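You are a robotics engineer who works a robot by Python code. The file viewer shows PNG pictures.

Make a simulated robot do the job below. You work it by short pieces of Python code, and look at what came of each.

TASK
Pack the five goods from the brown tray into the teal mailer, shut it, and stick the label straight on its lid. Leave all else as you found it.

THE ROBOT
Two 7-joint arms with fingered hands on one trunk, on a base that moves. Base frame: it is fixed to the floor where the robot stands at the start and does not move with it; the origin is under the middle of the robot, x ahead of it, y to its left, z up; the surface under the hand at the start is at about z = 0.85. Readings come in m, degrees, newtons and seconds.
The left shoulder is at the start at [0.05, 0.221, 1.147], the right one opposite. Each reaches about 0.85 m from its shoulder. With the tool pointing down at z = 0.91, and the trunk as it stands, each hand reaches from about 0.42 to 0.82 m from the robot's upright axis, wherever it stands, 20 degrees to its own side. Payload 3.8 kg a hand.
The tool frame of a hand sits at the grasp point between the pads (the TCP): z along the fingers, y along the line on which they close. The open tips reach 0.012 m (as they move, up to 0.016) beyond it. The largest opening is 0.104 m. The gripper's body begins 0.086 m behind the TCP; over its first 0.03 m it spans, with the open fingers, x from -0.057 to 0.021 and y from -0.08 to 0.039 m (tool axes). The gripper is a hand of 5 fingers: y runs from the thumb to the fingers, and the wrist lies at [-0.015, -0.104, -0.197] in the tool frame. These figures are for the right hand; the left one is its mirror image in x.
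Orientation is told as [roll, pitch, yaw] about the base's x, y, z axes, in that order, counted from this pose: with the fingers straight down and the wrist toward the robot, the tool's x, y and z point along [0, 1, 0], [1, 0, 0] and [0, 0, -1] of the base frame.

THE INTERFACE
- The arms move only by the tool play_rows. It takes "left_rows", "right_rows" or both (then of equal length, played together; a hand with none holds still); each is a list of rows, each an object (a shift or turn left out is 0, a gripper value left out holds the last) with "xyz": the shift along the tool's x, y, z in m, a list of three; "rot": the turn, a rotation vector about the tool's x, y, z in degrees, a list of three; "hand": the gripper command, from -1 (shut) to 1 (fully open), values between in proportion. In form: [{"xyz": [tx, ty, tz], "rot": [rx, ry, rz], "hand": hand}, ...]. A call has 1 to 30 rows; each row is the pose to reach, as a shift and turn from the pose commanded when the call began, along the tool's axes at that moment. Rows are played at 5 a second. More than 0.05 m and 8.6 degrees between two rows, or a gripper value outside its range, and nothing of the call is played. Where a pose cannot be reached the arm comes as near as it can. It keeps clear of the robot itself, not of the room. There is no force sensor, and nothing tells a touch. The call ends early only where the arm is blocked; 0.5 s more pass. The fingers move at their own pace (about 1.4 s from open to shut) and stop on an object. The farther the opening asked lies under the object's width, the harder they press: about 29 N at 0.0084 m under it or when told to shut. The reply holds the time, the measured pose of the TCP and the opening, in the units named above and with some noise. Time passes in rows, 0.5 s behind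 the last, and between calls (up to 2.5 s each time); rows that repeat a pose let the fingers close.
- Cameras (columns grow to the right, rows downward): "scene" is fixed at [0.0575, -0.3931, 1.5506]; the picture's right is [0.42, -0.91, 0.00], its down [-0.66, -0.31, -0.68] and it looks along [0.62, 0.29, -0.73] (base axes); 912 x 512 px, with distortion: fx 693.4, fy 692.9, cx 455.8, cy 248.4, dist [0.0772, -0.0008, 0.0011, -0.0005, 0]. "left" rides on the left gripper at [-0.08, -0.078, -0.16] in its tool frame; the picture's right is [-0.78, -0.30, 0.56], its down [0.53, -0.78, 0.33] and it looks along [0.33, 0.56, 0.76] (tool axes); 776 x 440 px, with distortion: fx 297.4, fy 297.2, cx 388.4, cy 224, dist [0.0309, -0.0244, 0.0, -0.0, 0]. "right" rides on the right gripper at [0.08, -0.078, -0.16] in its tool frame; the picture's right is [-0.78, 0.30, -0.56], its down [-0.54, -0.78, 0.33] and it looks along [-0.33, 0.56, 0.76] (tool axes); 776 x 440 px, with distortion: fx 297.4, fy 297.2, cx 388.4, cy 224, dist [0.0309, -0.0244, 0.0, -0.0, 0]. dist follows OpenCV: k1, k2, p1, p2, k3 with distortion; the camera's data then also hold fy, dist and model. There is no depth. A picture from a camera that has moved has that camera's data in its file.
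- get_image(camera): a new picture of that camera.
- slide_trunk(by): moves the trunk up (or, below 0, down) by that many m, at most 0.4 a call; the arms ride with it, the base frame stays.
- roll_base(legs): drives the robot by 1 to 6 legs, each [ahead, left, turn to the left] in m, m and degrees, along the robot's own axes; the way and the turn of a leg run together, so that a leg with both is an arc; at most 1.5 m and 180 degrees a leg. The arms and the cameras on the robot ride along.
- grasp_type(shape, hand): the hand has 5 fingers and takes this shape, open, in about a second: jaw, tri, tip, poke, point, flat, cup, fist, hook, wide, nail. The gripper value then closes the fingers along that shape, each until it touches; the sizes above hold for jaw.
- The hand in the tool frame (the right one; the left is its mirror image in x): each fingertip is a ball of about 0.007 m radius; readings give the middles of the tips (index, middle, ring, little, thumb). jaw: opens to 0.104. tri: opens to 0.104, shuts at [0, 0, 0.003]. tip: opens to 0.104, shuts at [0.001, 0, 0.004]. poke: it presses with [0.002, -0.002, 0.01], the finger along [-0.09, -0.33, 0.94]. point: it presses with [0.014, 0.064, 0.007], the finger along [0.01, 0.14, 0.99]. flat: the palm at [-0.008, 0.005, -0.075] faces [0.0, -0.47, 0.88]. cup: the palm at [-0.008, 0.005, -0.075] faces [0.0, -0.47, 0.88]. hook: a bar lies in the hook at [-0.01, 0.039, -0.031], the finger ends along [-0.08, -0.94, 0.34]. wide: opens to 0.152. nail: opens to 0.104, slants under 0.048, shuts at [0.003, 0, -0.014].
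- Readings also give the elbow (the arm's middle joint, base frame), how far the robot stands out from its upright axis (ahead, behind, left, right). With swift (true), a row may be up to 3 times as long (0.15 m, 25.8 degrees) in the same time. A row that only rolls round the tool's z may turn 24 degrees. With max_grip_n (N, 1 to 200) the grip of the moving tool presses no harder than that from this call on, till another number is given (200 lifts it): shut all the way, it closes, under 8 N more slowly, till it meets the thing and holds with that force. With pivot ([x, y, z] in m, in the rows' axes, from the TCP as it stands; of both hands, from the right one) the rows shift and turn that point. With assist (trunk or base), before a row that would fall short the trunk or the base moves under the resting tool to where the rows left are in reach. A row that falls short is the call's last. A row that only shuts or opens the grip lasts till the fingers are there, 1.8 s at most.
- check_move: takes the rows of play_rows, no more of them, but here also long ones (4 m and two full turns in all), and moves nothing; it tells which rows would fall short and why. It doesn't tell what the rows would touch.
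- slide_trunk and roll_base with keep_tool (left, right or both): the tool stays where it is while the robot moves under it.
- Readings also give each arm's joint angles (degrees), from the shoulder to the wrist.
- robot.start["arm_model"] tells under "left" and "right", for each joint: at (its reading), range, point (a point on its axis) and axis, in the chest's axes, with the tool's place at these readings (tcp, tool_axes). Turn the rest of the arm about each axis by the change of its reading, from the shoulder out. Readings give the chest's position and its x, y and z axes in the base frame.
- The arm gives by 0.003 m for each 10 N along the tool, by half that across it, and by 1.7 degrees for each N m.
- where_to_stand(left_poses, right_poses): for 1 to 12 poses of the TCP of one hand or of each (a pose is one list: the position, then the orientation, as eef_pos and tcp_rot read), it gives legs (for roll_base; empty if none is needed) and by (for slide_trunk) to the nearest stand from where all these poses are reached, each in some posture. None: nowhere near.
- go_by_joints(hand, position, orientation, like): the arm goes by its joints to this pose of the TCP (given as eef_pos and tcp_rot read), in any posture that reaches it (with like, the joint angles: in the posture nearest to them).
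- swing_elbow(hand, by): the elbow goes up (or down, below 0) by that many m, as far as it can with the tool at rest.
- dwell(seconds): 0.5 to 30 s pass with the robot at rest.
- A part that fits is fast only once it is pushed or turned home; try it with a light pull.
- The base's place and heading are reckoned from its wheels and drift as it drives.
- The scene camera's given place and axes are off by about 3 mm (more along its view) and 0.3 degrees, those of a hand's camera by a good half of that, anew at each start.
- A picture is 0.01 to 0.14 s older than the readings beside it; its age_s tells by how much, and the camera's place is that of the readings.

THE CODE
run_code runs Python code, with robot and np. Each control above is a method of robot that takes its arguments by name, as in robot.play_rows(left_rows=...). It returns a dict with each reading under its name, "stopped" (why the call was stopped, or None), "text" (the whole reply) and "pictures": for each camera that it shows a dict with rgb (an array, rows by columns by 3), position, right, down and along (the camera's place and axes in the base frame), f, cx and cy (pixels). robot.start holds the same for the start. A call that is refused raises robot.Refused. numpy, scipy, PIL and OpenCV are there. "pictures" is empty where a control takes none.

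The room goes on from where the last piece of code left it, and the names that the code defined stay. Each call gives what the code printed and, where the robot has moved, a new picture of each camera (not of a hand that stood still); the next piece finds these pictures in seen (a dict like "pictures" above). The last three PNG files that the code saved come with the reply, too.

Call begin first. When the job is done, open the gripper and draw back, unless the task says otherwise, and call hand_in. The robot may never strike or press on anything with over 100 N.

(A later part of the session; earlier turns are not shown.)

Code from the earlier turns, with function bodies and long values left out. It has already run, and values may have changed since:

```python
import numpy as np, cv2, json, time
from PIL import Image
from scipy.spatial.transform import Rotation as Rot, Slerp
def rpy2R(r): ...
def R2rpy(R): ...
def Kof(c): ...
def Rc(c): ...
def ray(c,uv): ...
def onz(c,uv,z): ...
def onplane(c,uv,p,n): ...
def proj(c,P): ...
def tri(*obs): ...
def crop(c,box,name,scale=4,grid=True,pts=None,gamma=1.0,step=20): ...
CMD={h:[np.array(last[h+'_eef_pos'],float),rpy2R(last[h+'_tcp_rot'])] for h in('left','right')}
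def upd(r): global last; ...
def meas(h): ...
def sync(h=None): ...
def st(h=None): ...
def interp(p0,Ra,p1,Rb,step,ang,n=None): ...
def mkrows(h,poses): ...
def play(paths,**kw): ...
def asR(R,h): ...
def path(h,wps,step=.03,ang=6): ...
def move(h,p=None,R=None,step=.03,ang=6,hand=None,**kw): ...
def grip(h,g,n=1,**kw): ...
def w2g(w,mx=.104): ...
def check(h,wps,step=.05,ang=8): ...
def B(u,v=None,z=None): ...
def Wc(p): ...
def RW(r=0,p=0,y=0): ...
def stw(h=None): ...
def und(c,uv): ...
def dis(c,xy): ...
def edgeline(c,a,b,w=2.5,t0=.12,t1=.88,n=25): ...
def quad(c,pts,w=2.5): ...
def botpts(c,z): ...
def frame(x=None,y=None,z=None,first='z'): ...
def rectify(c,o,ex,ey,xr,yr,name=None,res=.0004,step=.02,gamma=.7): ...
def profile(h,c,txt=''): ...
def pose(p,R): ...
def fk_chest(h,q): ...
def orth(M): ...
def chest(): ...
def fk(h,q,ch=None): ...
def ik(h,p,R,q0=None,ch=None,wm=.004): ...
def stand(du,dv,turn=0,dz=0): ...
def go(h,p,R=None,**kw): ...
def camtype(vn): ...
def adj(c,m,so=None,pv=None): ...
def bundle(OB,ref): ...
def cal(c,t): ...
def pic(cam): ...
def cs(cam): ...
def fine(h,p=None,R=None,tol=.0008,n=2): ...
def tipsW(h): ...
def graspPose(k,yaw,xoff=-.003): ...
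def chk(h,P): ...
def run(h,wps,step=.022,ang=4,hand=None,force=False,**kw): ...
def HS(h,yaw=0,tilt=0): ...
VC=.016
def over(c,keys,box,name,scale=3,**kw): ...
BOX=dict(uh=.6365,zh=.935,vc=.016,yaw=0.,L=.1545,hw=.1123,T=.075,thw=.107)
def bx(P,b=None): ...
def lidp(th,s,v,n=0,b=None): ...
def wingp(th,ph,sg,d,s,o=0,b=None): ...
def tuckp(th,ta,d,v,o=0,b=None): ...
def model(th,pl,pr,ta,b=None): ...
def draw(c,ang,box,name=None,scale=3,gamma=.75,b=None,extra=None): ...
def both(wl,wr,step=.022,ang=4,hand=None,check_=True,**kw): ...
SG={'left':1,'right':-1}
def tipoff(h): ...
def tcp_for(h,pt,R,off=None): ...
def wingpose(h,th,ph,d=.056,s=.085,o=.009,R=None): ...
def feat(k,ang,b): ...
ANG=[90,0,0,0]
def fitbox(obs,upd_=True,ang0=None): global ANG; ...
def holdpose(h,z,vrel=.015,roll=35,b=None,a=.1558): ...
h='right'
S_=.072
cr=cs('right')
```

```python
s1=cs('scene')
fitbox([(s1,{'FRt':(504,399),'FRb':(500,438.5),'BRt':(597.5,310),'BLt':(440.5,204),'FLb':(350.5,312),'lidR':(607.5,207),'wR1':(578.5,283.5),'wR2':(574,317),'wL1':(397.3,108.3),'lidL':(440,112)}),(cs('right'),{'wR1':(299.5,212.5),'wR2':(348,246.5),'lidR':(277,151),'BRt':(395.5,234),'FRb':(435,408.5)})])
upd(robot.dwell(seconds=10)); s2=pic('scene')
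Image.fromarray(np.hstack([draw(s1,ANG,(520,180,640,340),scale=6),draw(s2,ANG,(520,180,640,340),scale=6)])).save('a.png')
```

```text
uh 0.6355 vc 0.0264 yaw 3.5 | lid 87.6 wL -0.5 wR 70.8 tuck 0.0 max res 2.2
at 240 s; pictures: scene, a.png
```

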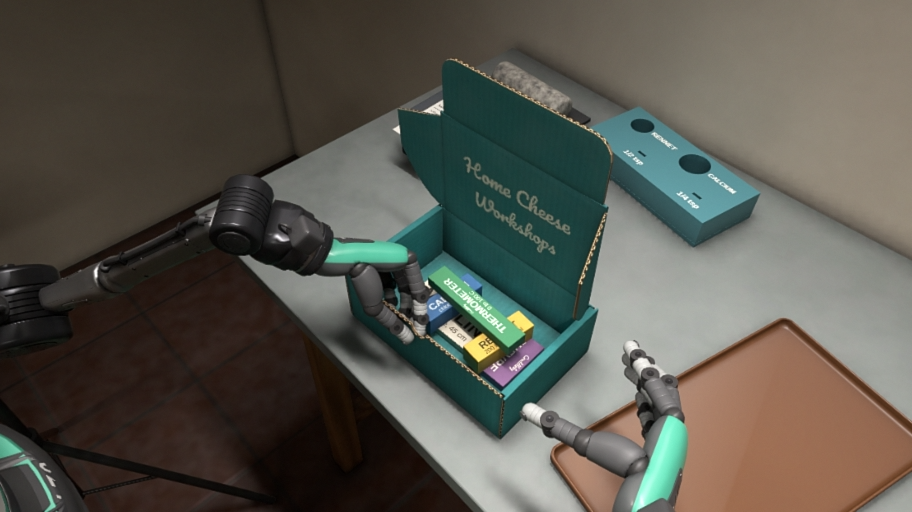

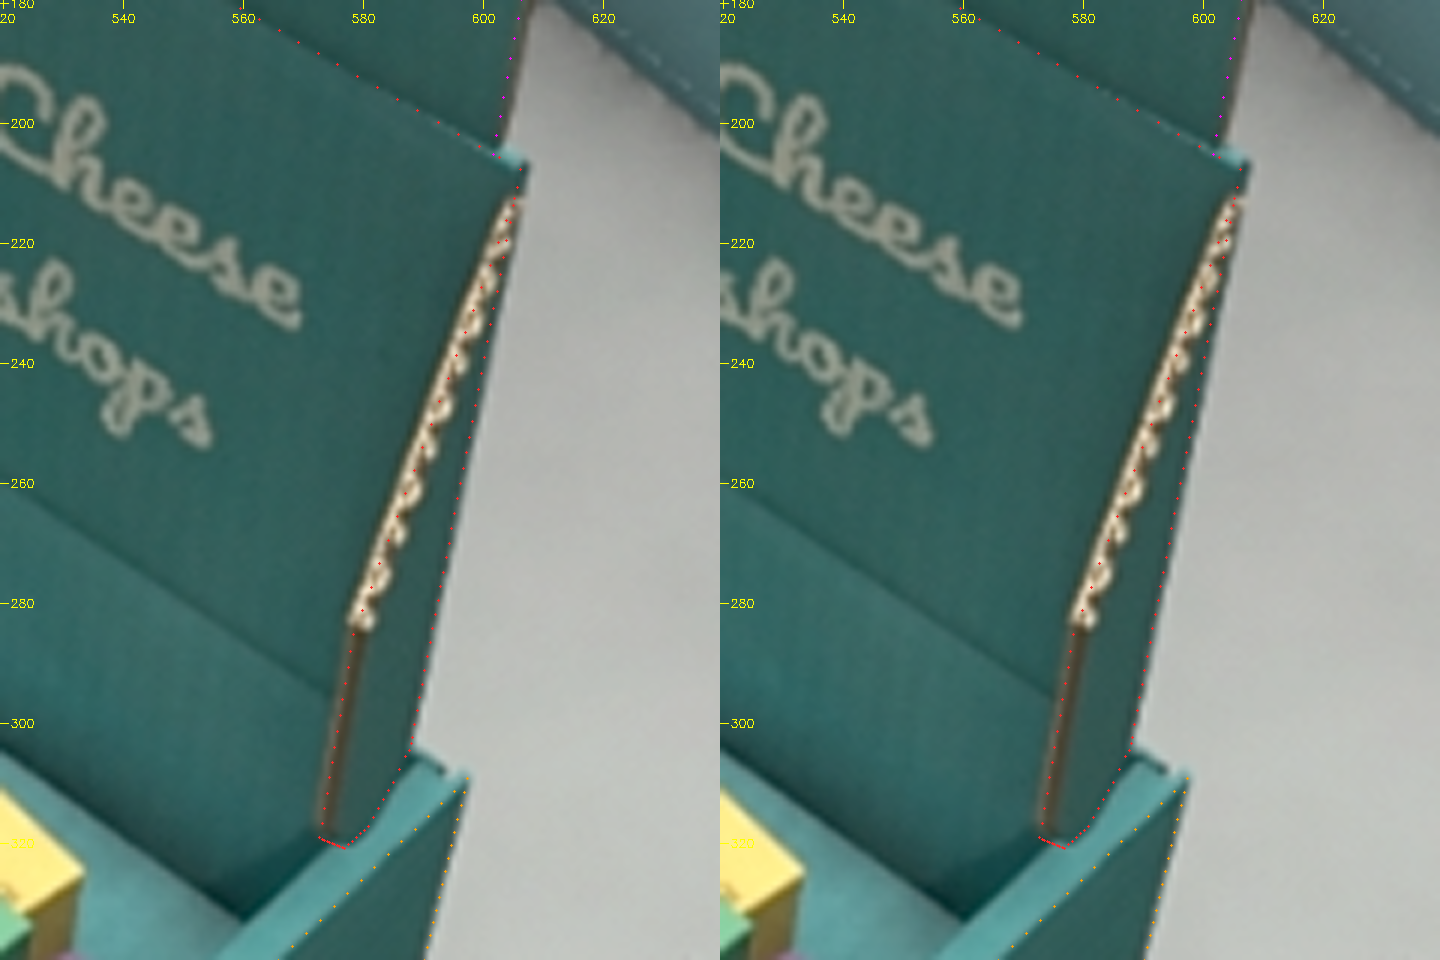

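```python
def RB(R,b=None): return Rot.from_euler('z',(b or BOX)['yaw'],degrees=True).as_matrix()@R
def tiltv(R,beta):
    "turn about the box's long axis the way the lid closes"
    ax=RB(B(0,1,0)); return Rot.from_rotvec(-np.radians(beta)*ax).as_matrix()@R
def lidpose(h,th,s=.185,v=.085,o=.009,k=.8,yaw=10,tilt=10):
    R=tiltv(RB(HS(h,yaw,tilt)),k*(90-th)); return (tcp_for(h,lidp(th,s,SG[h]*v,-o),R),R)
h='right'
ok=run(h,[lidpose(h,88,s=.14,v=.20,o=-.03),lidpose(h,88,v=.15,o=.022),lidpose(h,88,o=.022)],step=.018); stw(h); print(tipsW(h))
ims=[]
for th in (80,74,69):
    if ok: ok=run(h,[lidpose(h,th)],step=.006); stw(); ims.append(draw(pic('scene'),(th,0,71,0),(500,180,660,350),scale=4))
Image.fromarray(np.hstack(ims)).save('a.png')
```

```text
right W [ 0.5973 -0.0545  1.1219] rotW [80.  -1.7 -6.6] w 0.0988 err [-0.0003 -0.0006 -0.0001] 0.3 J [38.5, 18.3, -5.7, 109.3, 61.9, -58.9, 59.4] elbW [ 0.23 -0.29  0.92]
[[ 0.6559 -0.0572  1.1289]
 [ 0.6567 -0.0598  1.1122]
 [ 0.6563 -0.0646  1.0965]
 [ 0.6513 -0.0871  1.085 ]
 [ 0.5374 -0.0455  1.1203]]
left W [0.4792 0.0322 0.9171] rotW [-35.1  -0.2  -3. ] w 0.0 err [-0.0015  0.0012  0.0031] 0.2 J [28.4, 28.3, -29.2, 125.5, 35.7, -74.3, 55.9] elbW [0.17 0.36 0.91]
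right W [ 0.5618 -0.056   1.1138] rotW [81.2 -8.1 -6.7] w 0.0965 err [0.0031 0.     0.0001] 0.3 J [29.1, 17.9, -2.7, 117.7, 63.4, -54.7, 53.1] elbW [ 0.19 -0.3   0.9 ]
left W [0.4791 0.0321 0.917 ] rotW [-35.1  -0.2  -3. ] w 0.0 err [-0.0016  0.0011  0.003 ] 0.2 J [28.4, 28.3, -29.2, 125.5, 35.7, -74.3, 55.9] elbW [0.17 0.36 0.91]
right W [ 0.5417 -0.0581  1.1059] rotW [ 82.1 -12.8  -6.9] w 0.0987 err [ 0.0014 -0.0009  0.0006] 0.3 J [23.3, 17.7, -1.3, 121.3, 66.0, -50.5, 46.8] elbW [ 0.16 -0.29  0.89]
left W [0.4771 0.031  0.9178] rotW [-35.   -0.2  -3. ] w 0.0 err [-0.0036 -0.      0.0038] 0.2 J [28.3, 28.3, -29.2, 125.6, 35.8, -74.4, 55.9] elbW [0.17 0.37 0.91]
right W [ 0.5288 -0.0591  1.0997] rotW [ 82.7 -17.1  -7.4] w 0.098 err [ 0.0032 -0.001   0.0027] 0.9 J [18.6, 17.4, -0.4, 123.8, 68.8, -46.8, 40.3] elbW [ 0.14 -0.29  0.88]
at 248 s; pictures: scene, right, a.png
```

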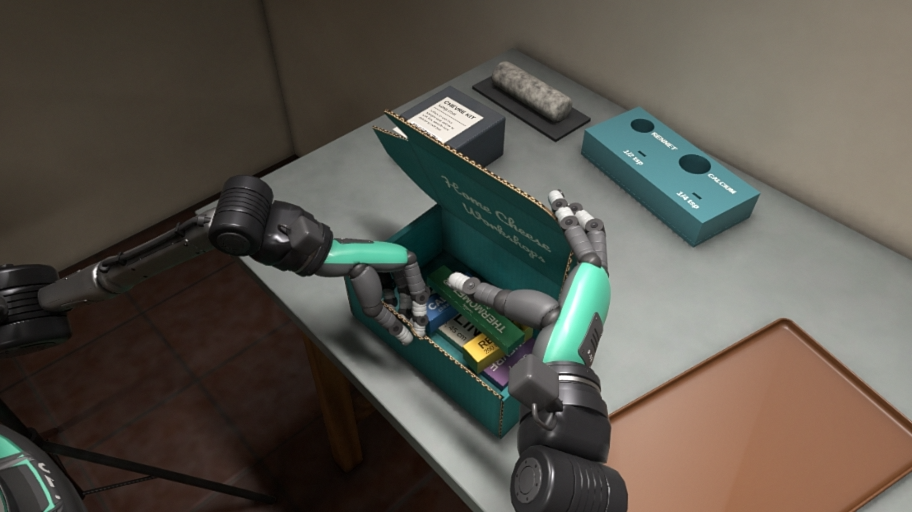

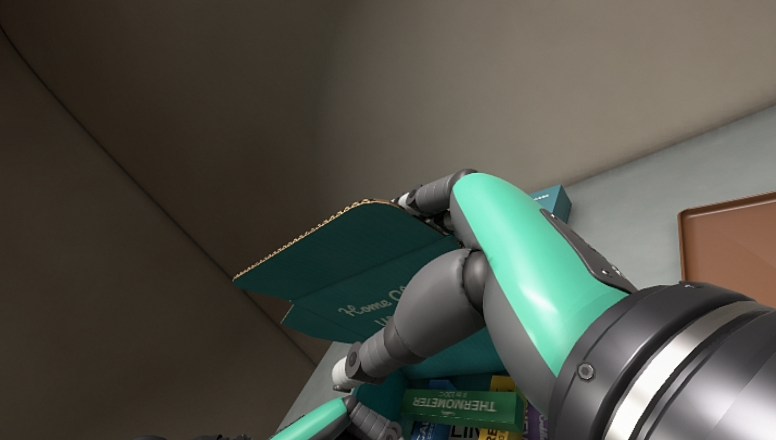

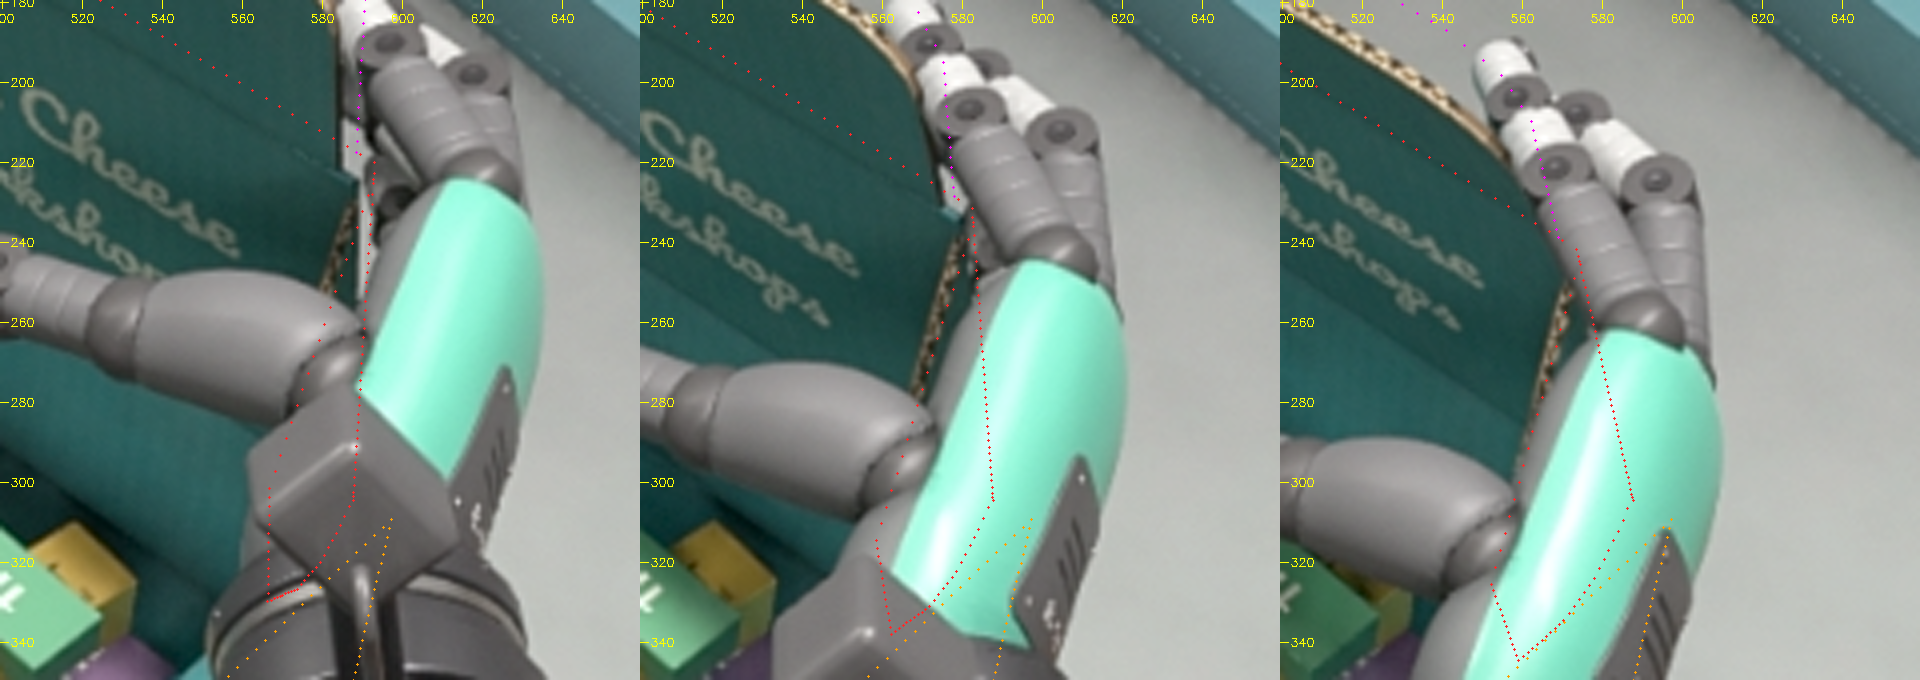

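```python
cl=pic('left'); draw(cl,None,(330,0,620,220),'a.png',5,gamma=.55)
draw(cs('scene'),(69,0,71,0),(330,80,700,460),'b.png',3)
run(h,[lidpose(h,80),lidpose(h,88,o=.022),lidpose(h,88,v=.17,o=.022)],step=.01); stw()
cl=pic('left'); draw(cl,None,(330,0,620,220),'c.png',5,gamma=.55)
```

```text
left W [0.4788 0.0335 0.918 ] rotW [-35.1  -0.3  -3. ] w 0.0 err [-0.0019  0.0025  0.004 ] 0.3 J [28.4, 28.3, -29.2, 125.5, 35.7, -74.3, 55.9] elbW [0.17 0.37 0.91]
right W [ 0.6036 -0.1389  1.1222] rotW [80.3 -1.8 -6.5] w 0.096 err [ 0.0008 -0.0003  0.0002] 0.2 J [37.7, 23.9, 3.8, 103.9, 74.7, -63.2, 49.7] elbW [ 0.22 -0.32  0.93]
at 251 s; pictures: scene, right, a.png, b.png, c.png
```

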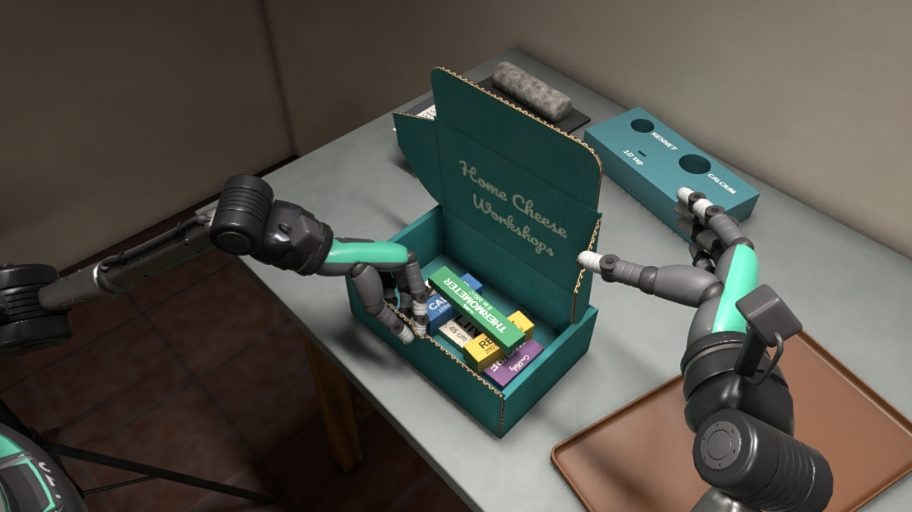

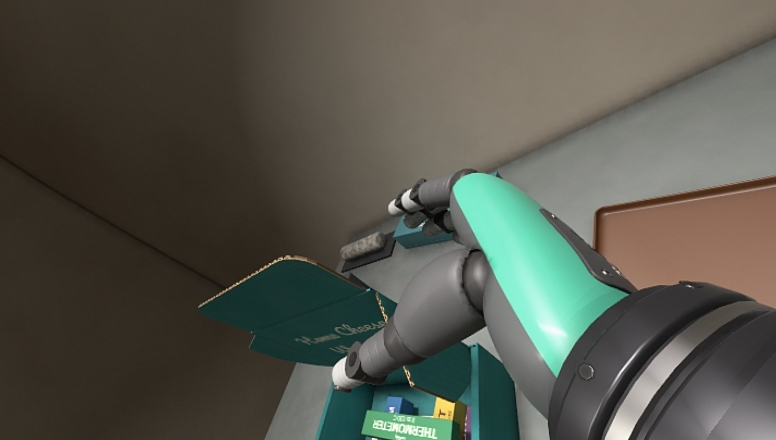

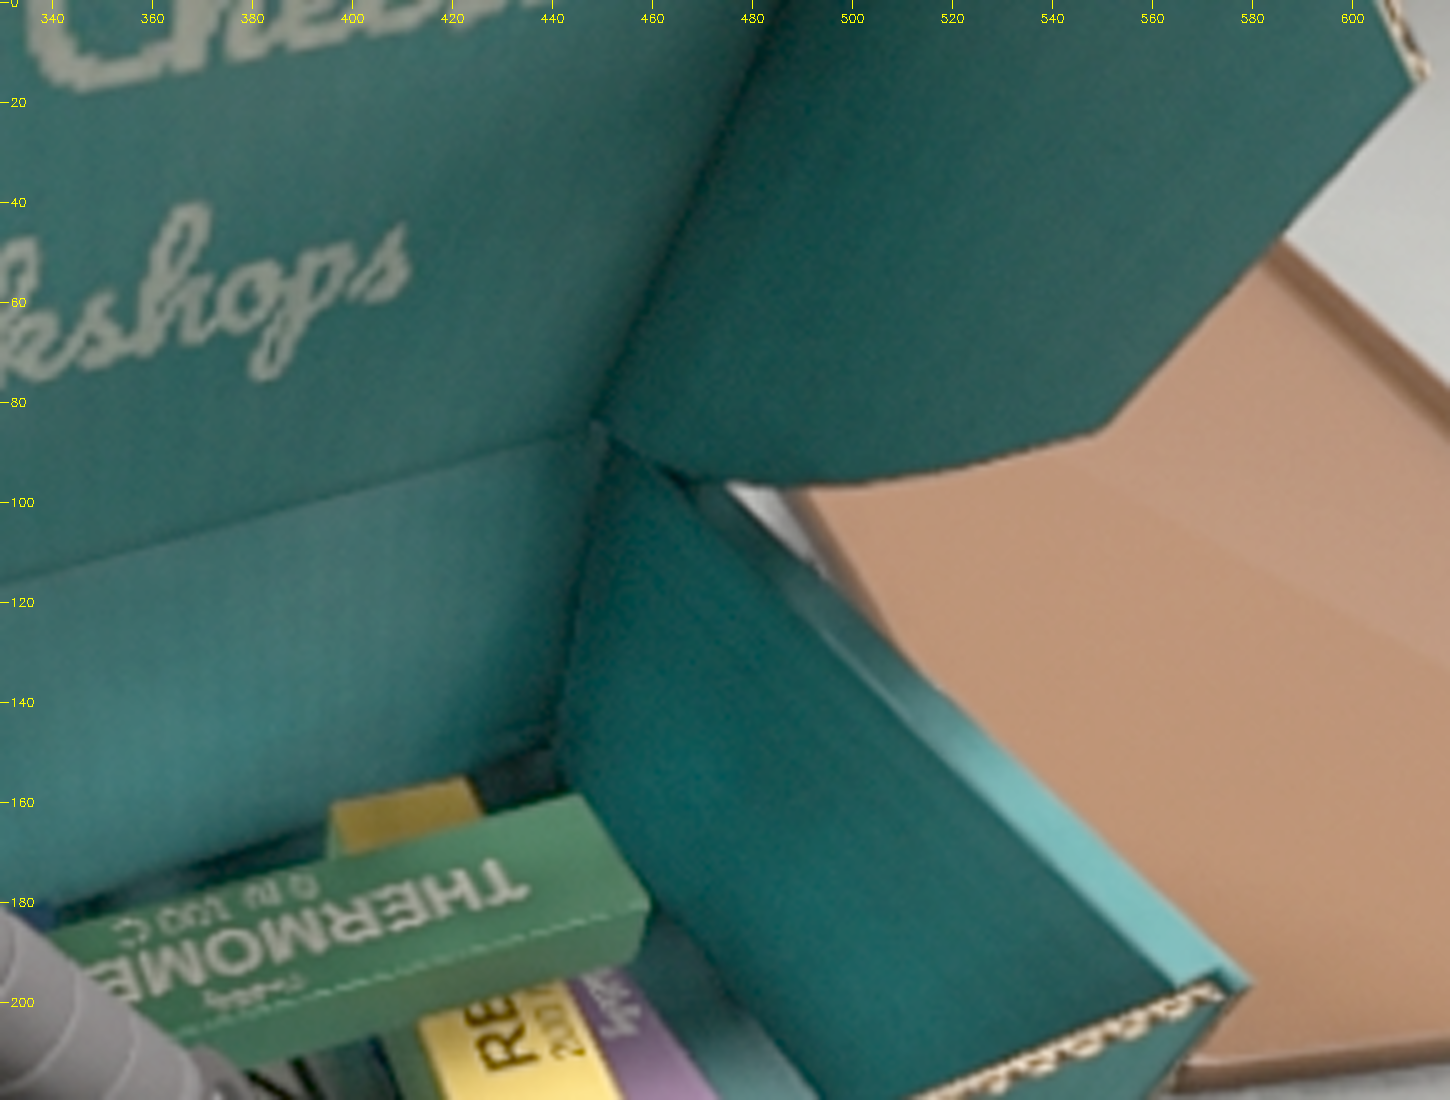

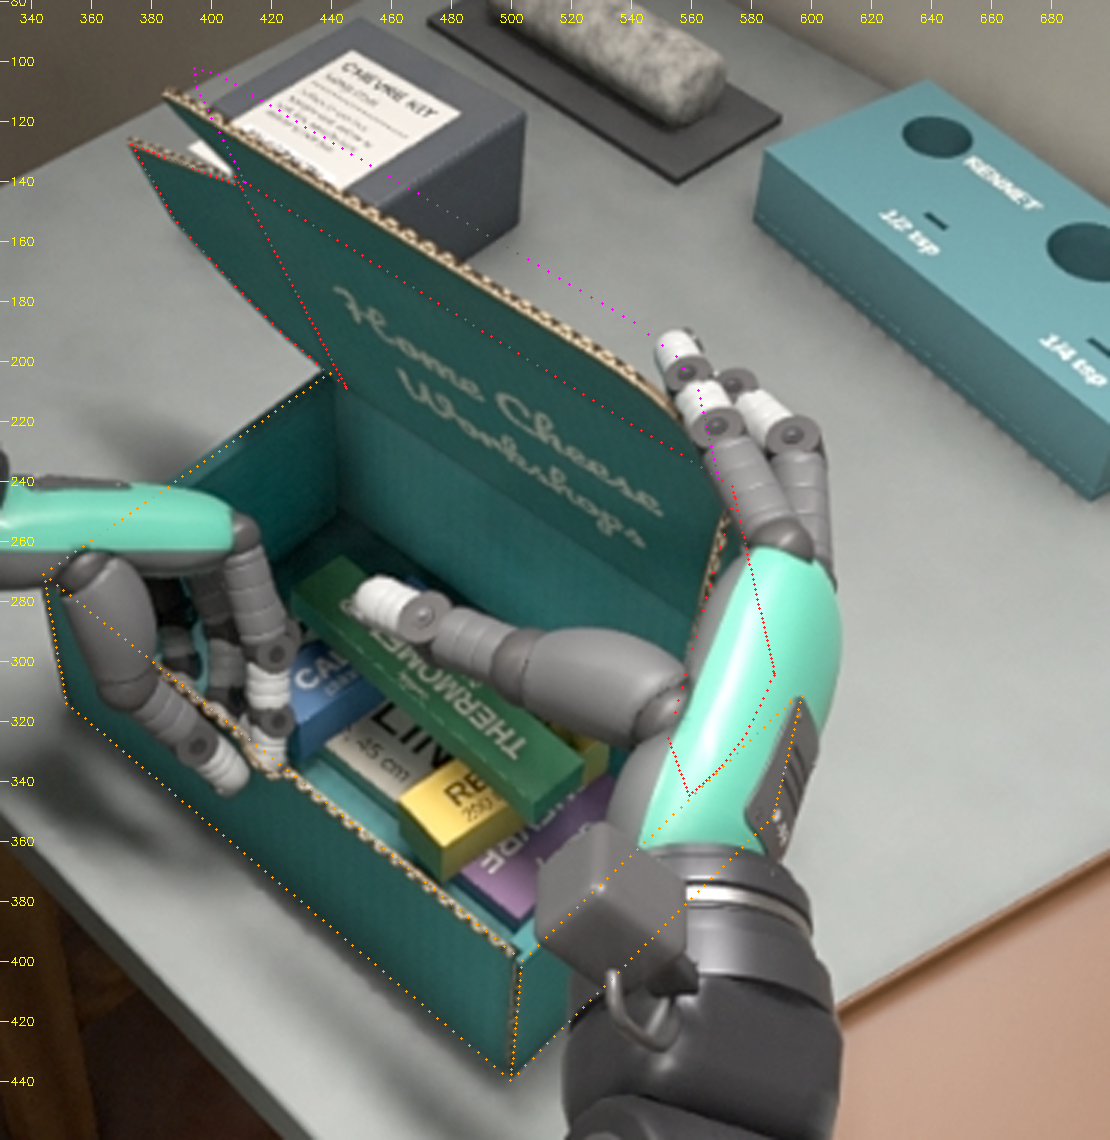

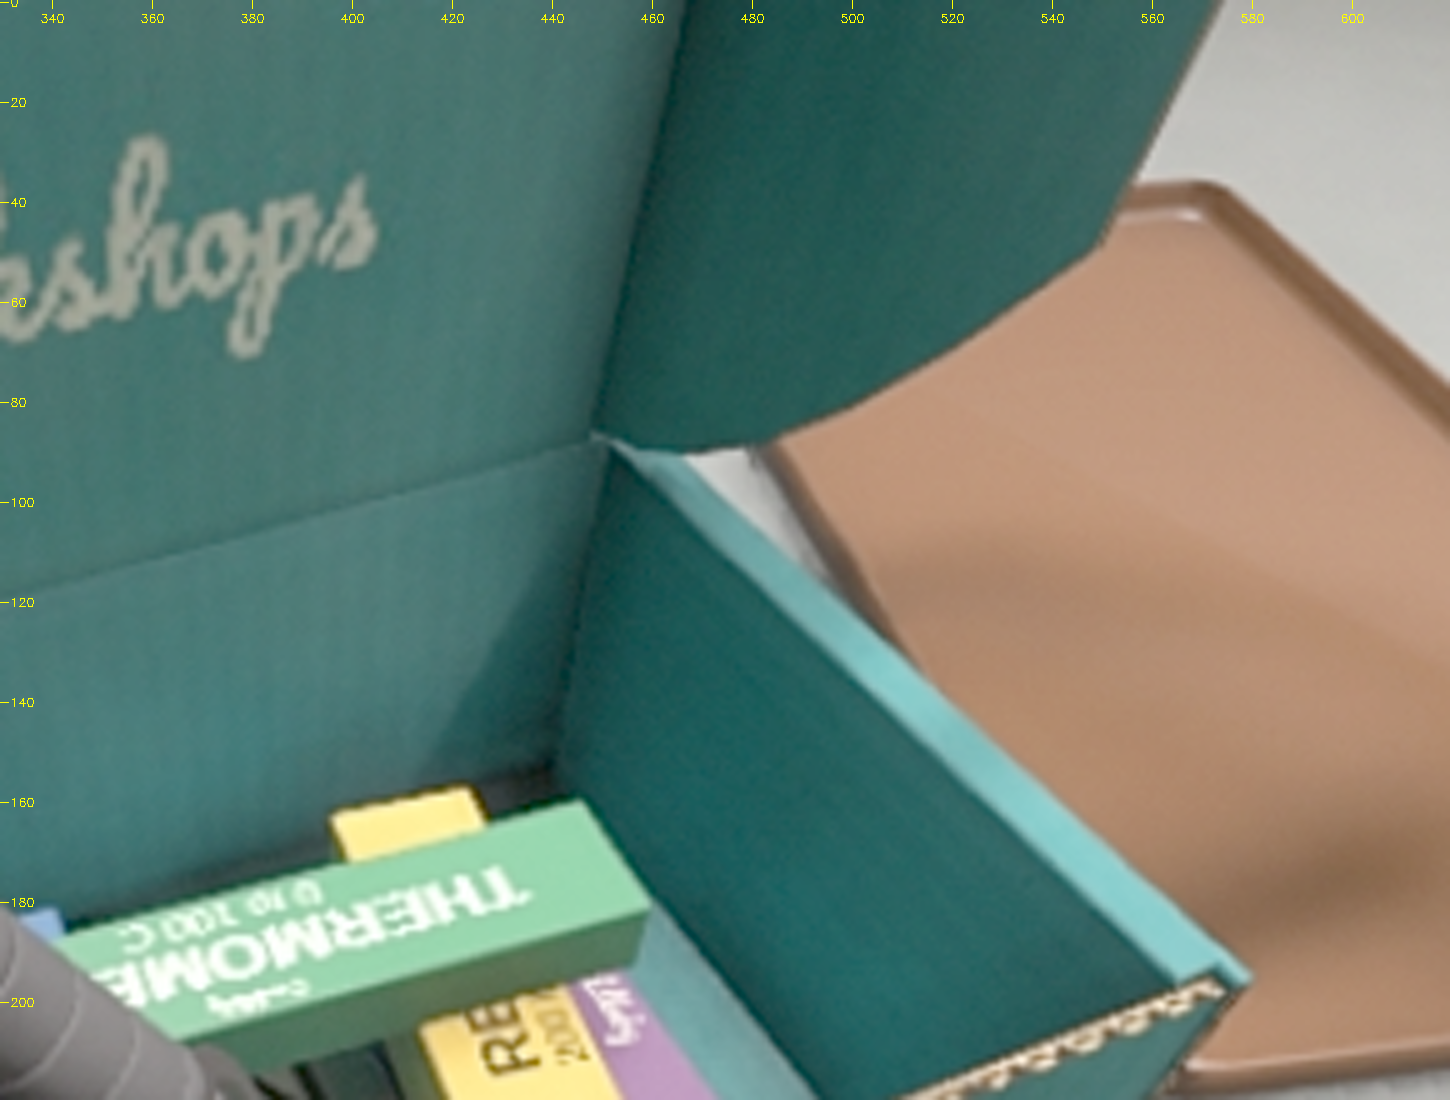

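```python
p=Wc(CMD['left'][0]); go('left',p+[0,0,.004],step=.002); grip('left',w2g(.034),n=2)
go('left',p+[0,0,.06],step=.012)
run('left',[((.47,.16,1.02),RW(-50,0,0)),((.52,VC+.25,1.04),HS('left',10,10))],hand=1); stw('left')
s1=pic('scene'); draw(s1,(84.5,0,71,0),(330,40,700,460),'a.png',3)
```

```text
left W [0.5165 0.2672 1.0407] rotW [-80.2  -0.1  10.1] w 0.0953 err [-0.0035  0.0012  0.0007] 0.2 J [13.8, 23.2, 24.3, 113.2, 85.8, -69.0, 37.7] elbW [0.11 0.36 0.89]
at 261 s; pictures: scene, left, a.png
```

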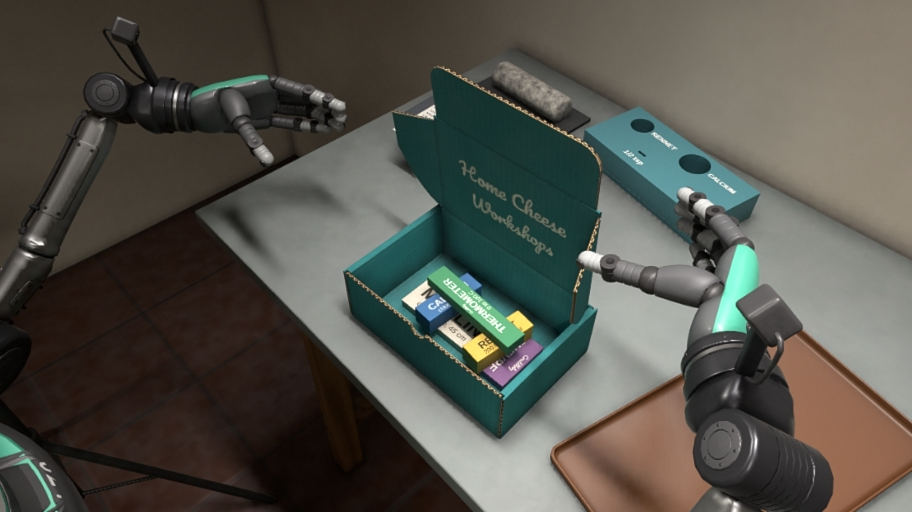

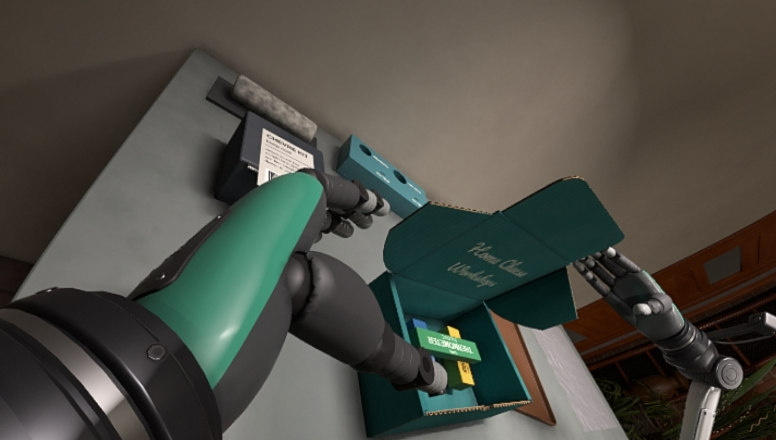

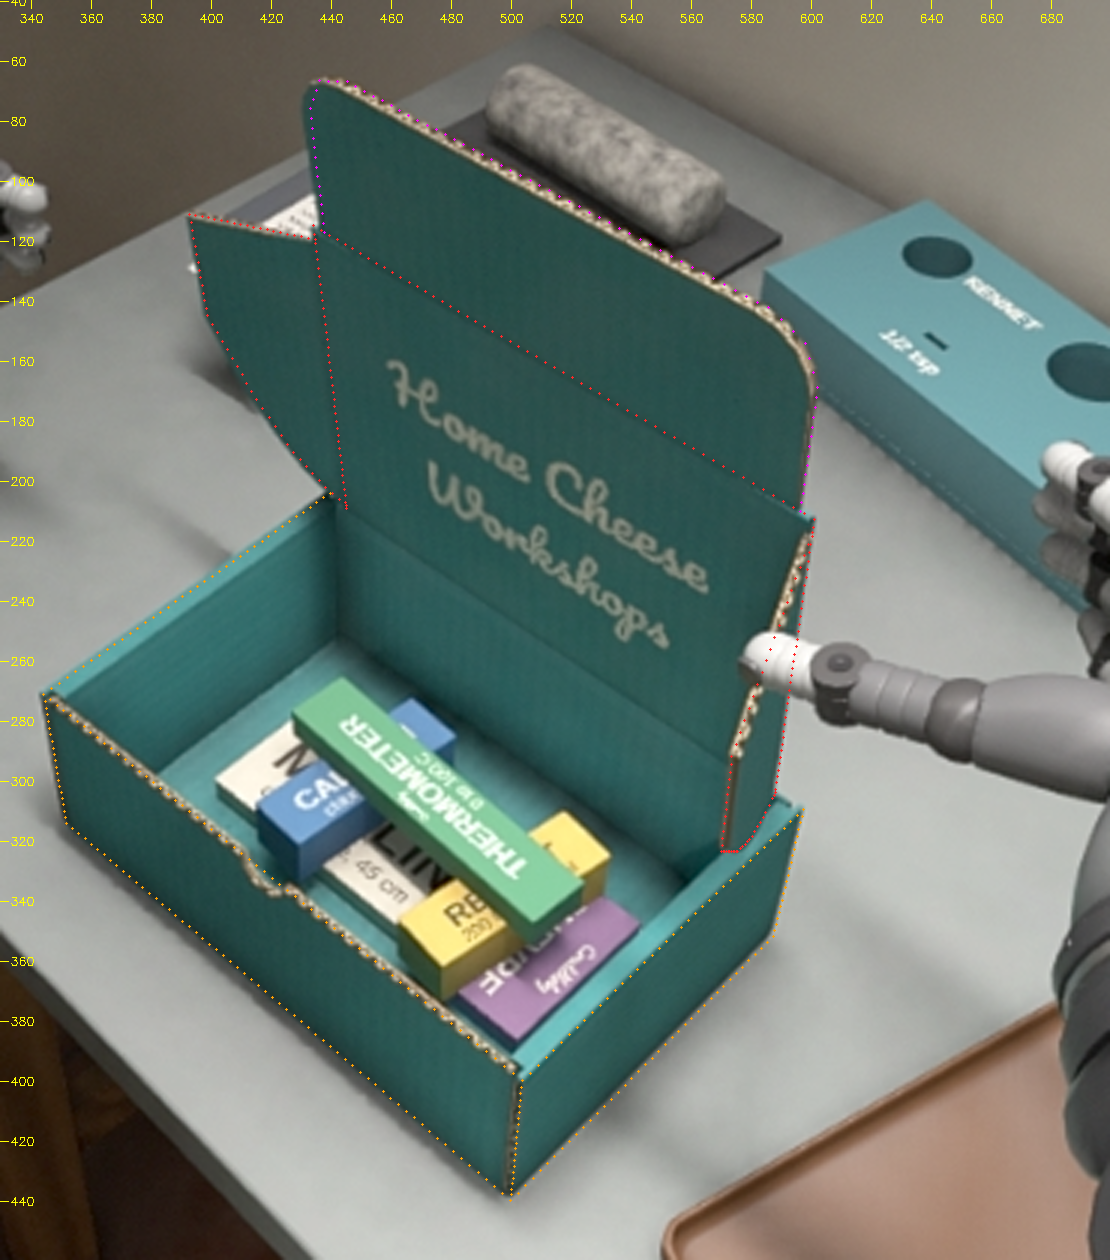

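```python
ANG=[84.5,0,71,2]
h='right'
ok=run(h,[((.50,-.19,1.09),HS(h,10,10)),((.47,-.12,1.03),RW(50,0,0)),holdpose(h,.99),holdpose(h,.955)],hand=w2g(.034)); fine(h); stw(h); print(tipsW(h))
if ok:
    p,R=holdpose(h,.918); go(h,p,R,step=.008); grip(h,-1,max_grip_n=20); stw(h); print(tipsW(h))
    go(h,p+[0,0,-.0045],step=.002); stw(h)
draw(pic('scene'),ANG,(330,40,700,460),'a.png',3)
```

```text
right W [0.4817 0.0035 0.9536] rotW [34.9  0.1  3.4] w 0.0347 err [ 0.0008  0.0017 -0.0014] 0.2 J [35.5, 30.4, -30.5, 126.6, 39.4, -78.2, 60.8] elbW [ 0.21 -0.34  0.93]
[[ 0.5054  0.012   0.954 ]
 [ 0.5053 -0.0018  0.9439]
 [ 0.5077 -0.0166  0.9384]
 [ 0.5116 -0.036   0.9392]
 [ 0.4559  0.0041  0.9514]]
right W [0.482  0.0038 0.9159] rotW [34.9 -0.3  3.5] w 0.0 err [ 0.001   0.002  -0.0021] 0.3 J [30.8, 31.3, -32.0, 125.1, 36.5, -72.5, 59.1] elbW [ 0.19 -0.34  0.92]
[[ 0.4843  0.0114  0.9162]
 [ 0.4856 -0.003   0.9056]
 [ 0.487  -0.018   0.8993]
 [ 0.4864 -0.0375  0.901 ]
 [ 0.4712  0.0059  0.9137]]
right W [0.4823 0.0038 0.9154] rotW [35.  -0.4  3.4] w 0.0 err [0.0014 0.002  0.0019] 0.4 J [30.6, 31.3, -32.0, 125.0, 36.4, -71.9, 58.9] elbW [ 0.18 -0.35  0.92]
at 274 s; pictures: scene, right, a.png
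```

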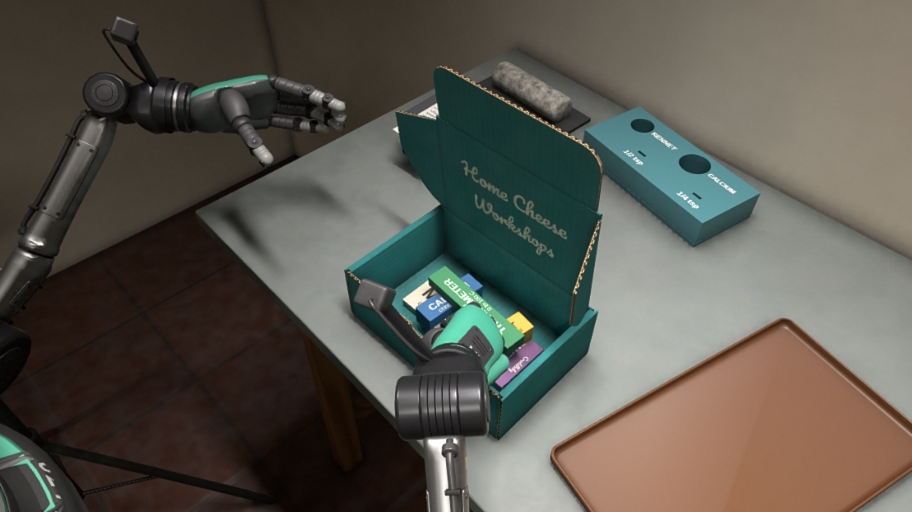

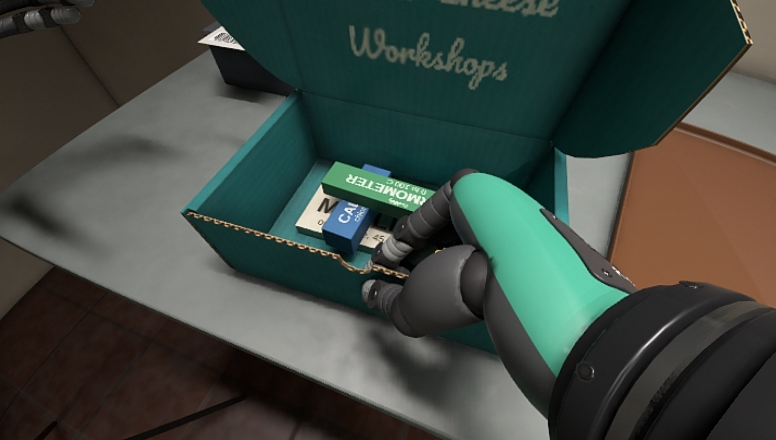

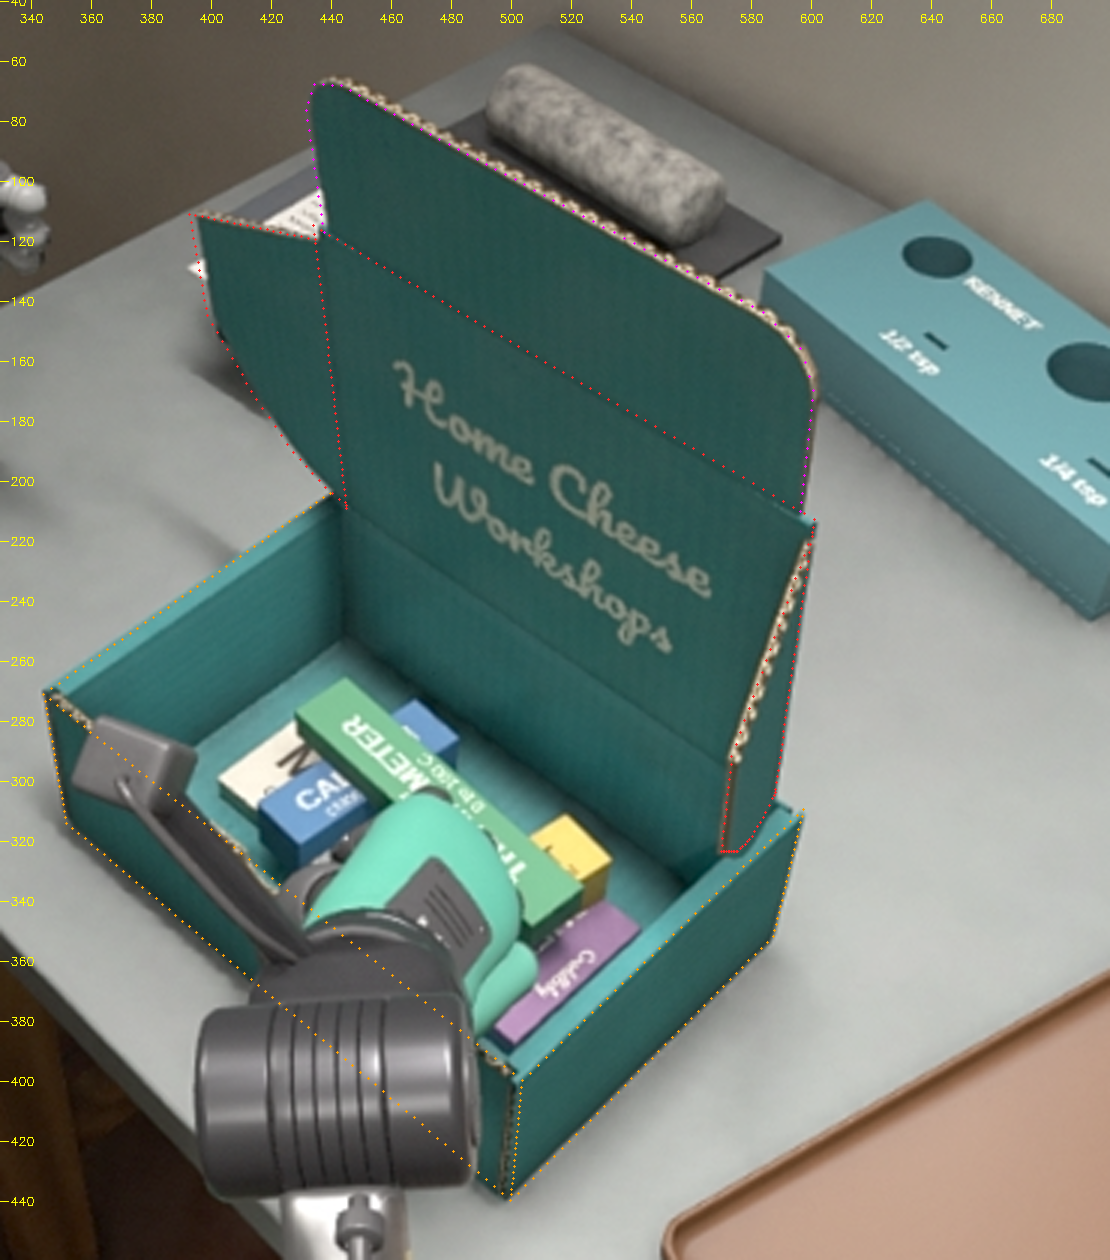

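```python
BOX.update(vc=.0252,yaw=3.1)
h='left'; S_=.070; Rl=RB(HS(h,10,10))
ok=run(h,[wingpose(h,84.5,0,d=.11,o=-.02,s=S_,R=Rl),wingpose(h,84.5,0,d=.105,o=.02,s=S_,R=Rl),wingpose(h,84.5,0,d=.056,o=.02,s=S_,R=Rl)],step=.015); print(tipsW(h))
if ok: run(h,[wingpose(h,84.5-6*min(1,p/30),p,d=.055,s=S_,R=Rl) for p in range(0,46,5)],step=.006); stw()
draw(pic('scene'),(78.5,45,71,2),(300,40,700,460),'a.png',3)
```

```text
[[0.6378 0.1954 1.015 ]
 [0.6374 0.1969 0.9975]
 [0.6348 0.204  0.9805]
 [0.6287 0.224  0.9699]
 [0.5211 0.1718 1.0085]]
left W [0.5215 0.1716 0.9998] rotW [-80.1  -0.1  13.2] w 0.0952 err [-0.001   0.0019  0.0002] 0.2 J [7.4, 15.2, 11.7, 121.6, 70.0, -56.9, 41.8] elbW [0.08 0.32 0.87]
right W [0.4803 0.0037 0.9141] rotW [35.   0.   3.4] w 0.0 err [-0.0006  0.0019  0.0006] 0.1 J [30.4, 31.4, -31.9, 125.1, 36.5, -72.1, 59.1] elbW [ 0.18 -0.34  0.92]
at 284 s; pictures: scene, left, a.png
```

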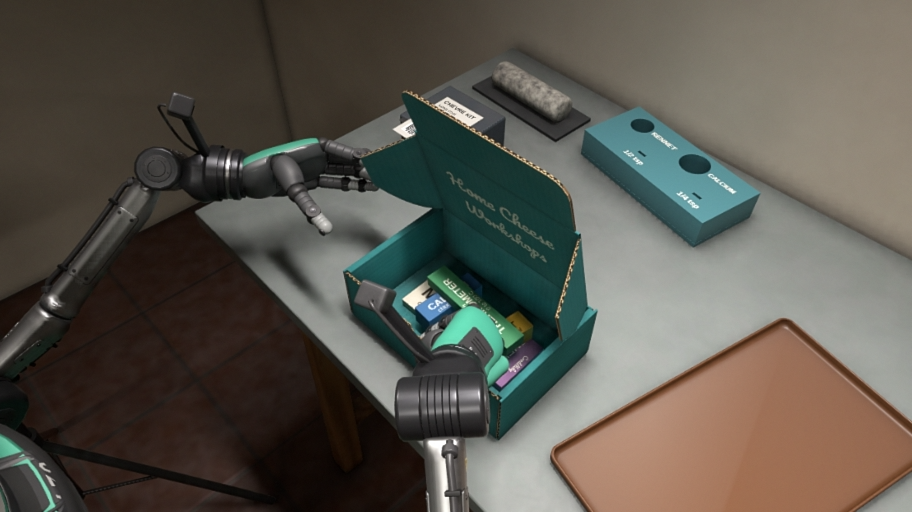

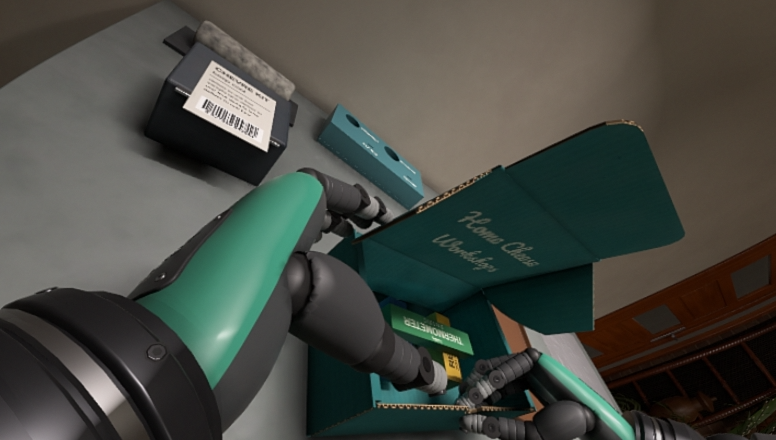

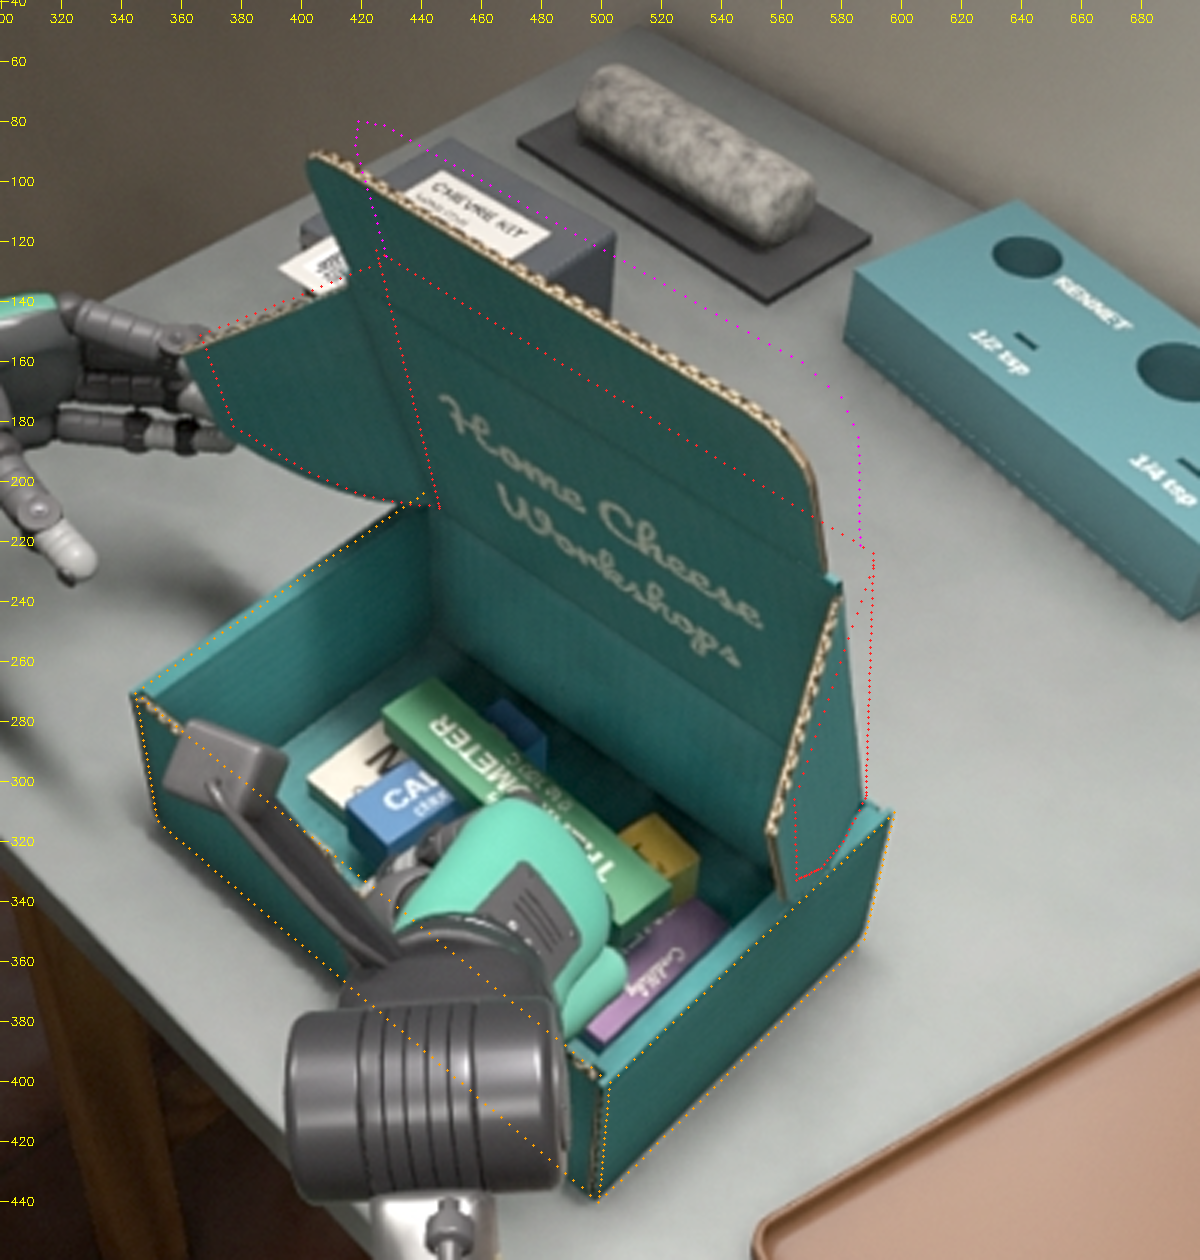

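```python
run(h,[wingpose(h,78.5,p,d=.054,s=S_,R=Rl) for p in list(range(50,96,5))+[99]],step=.006); stw()
a=draw(pic('scene'),(78.5,99,71,2),(300,40,700,460),scale=2.3)
run(h,[wingpose(h,79,p,d=.056,s=S_,R=Rl) for p in range(95,59,-5)]+[wingpose(h,80,60,d=.10,o=.04,s=S_,R=Rl)],step=.008)
b=draw(pic('scene'),(82,70,71,2),(300,40,700,460),scale=2.3); Image.fromarray(np.hstack([a,b])).save('a.png')
```

```text
left W [0.5056 0.1282 0.9963] rotW [-80.1   0.   13.2] w 0.0945 err [-0.0018  0.0025 -0.0001] 0.1 J [4.1, 14.0, 5.4, 126.7, 62.8, -52.5, 46.5] elbW [0.07 0.31 0.87]
right W [0.4806 0.0043 0.9146] rotW [35.  -0.1  3.4] w 0.0 err [-0.0003  0.0026  0.0011] 0.2 J [30.4, 31.3, -32.0, 125.0, 36.4, -72.0, 59.1] elbW [ 0.18 -0.34  0.92]
at 292 s; pictures: scene, left, a.png
```

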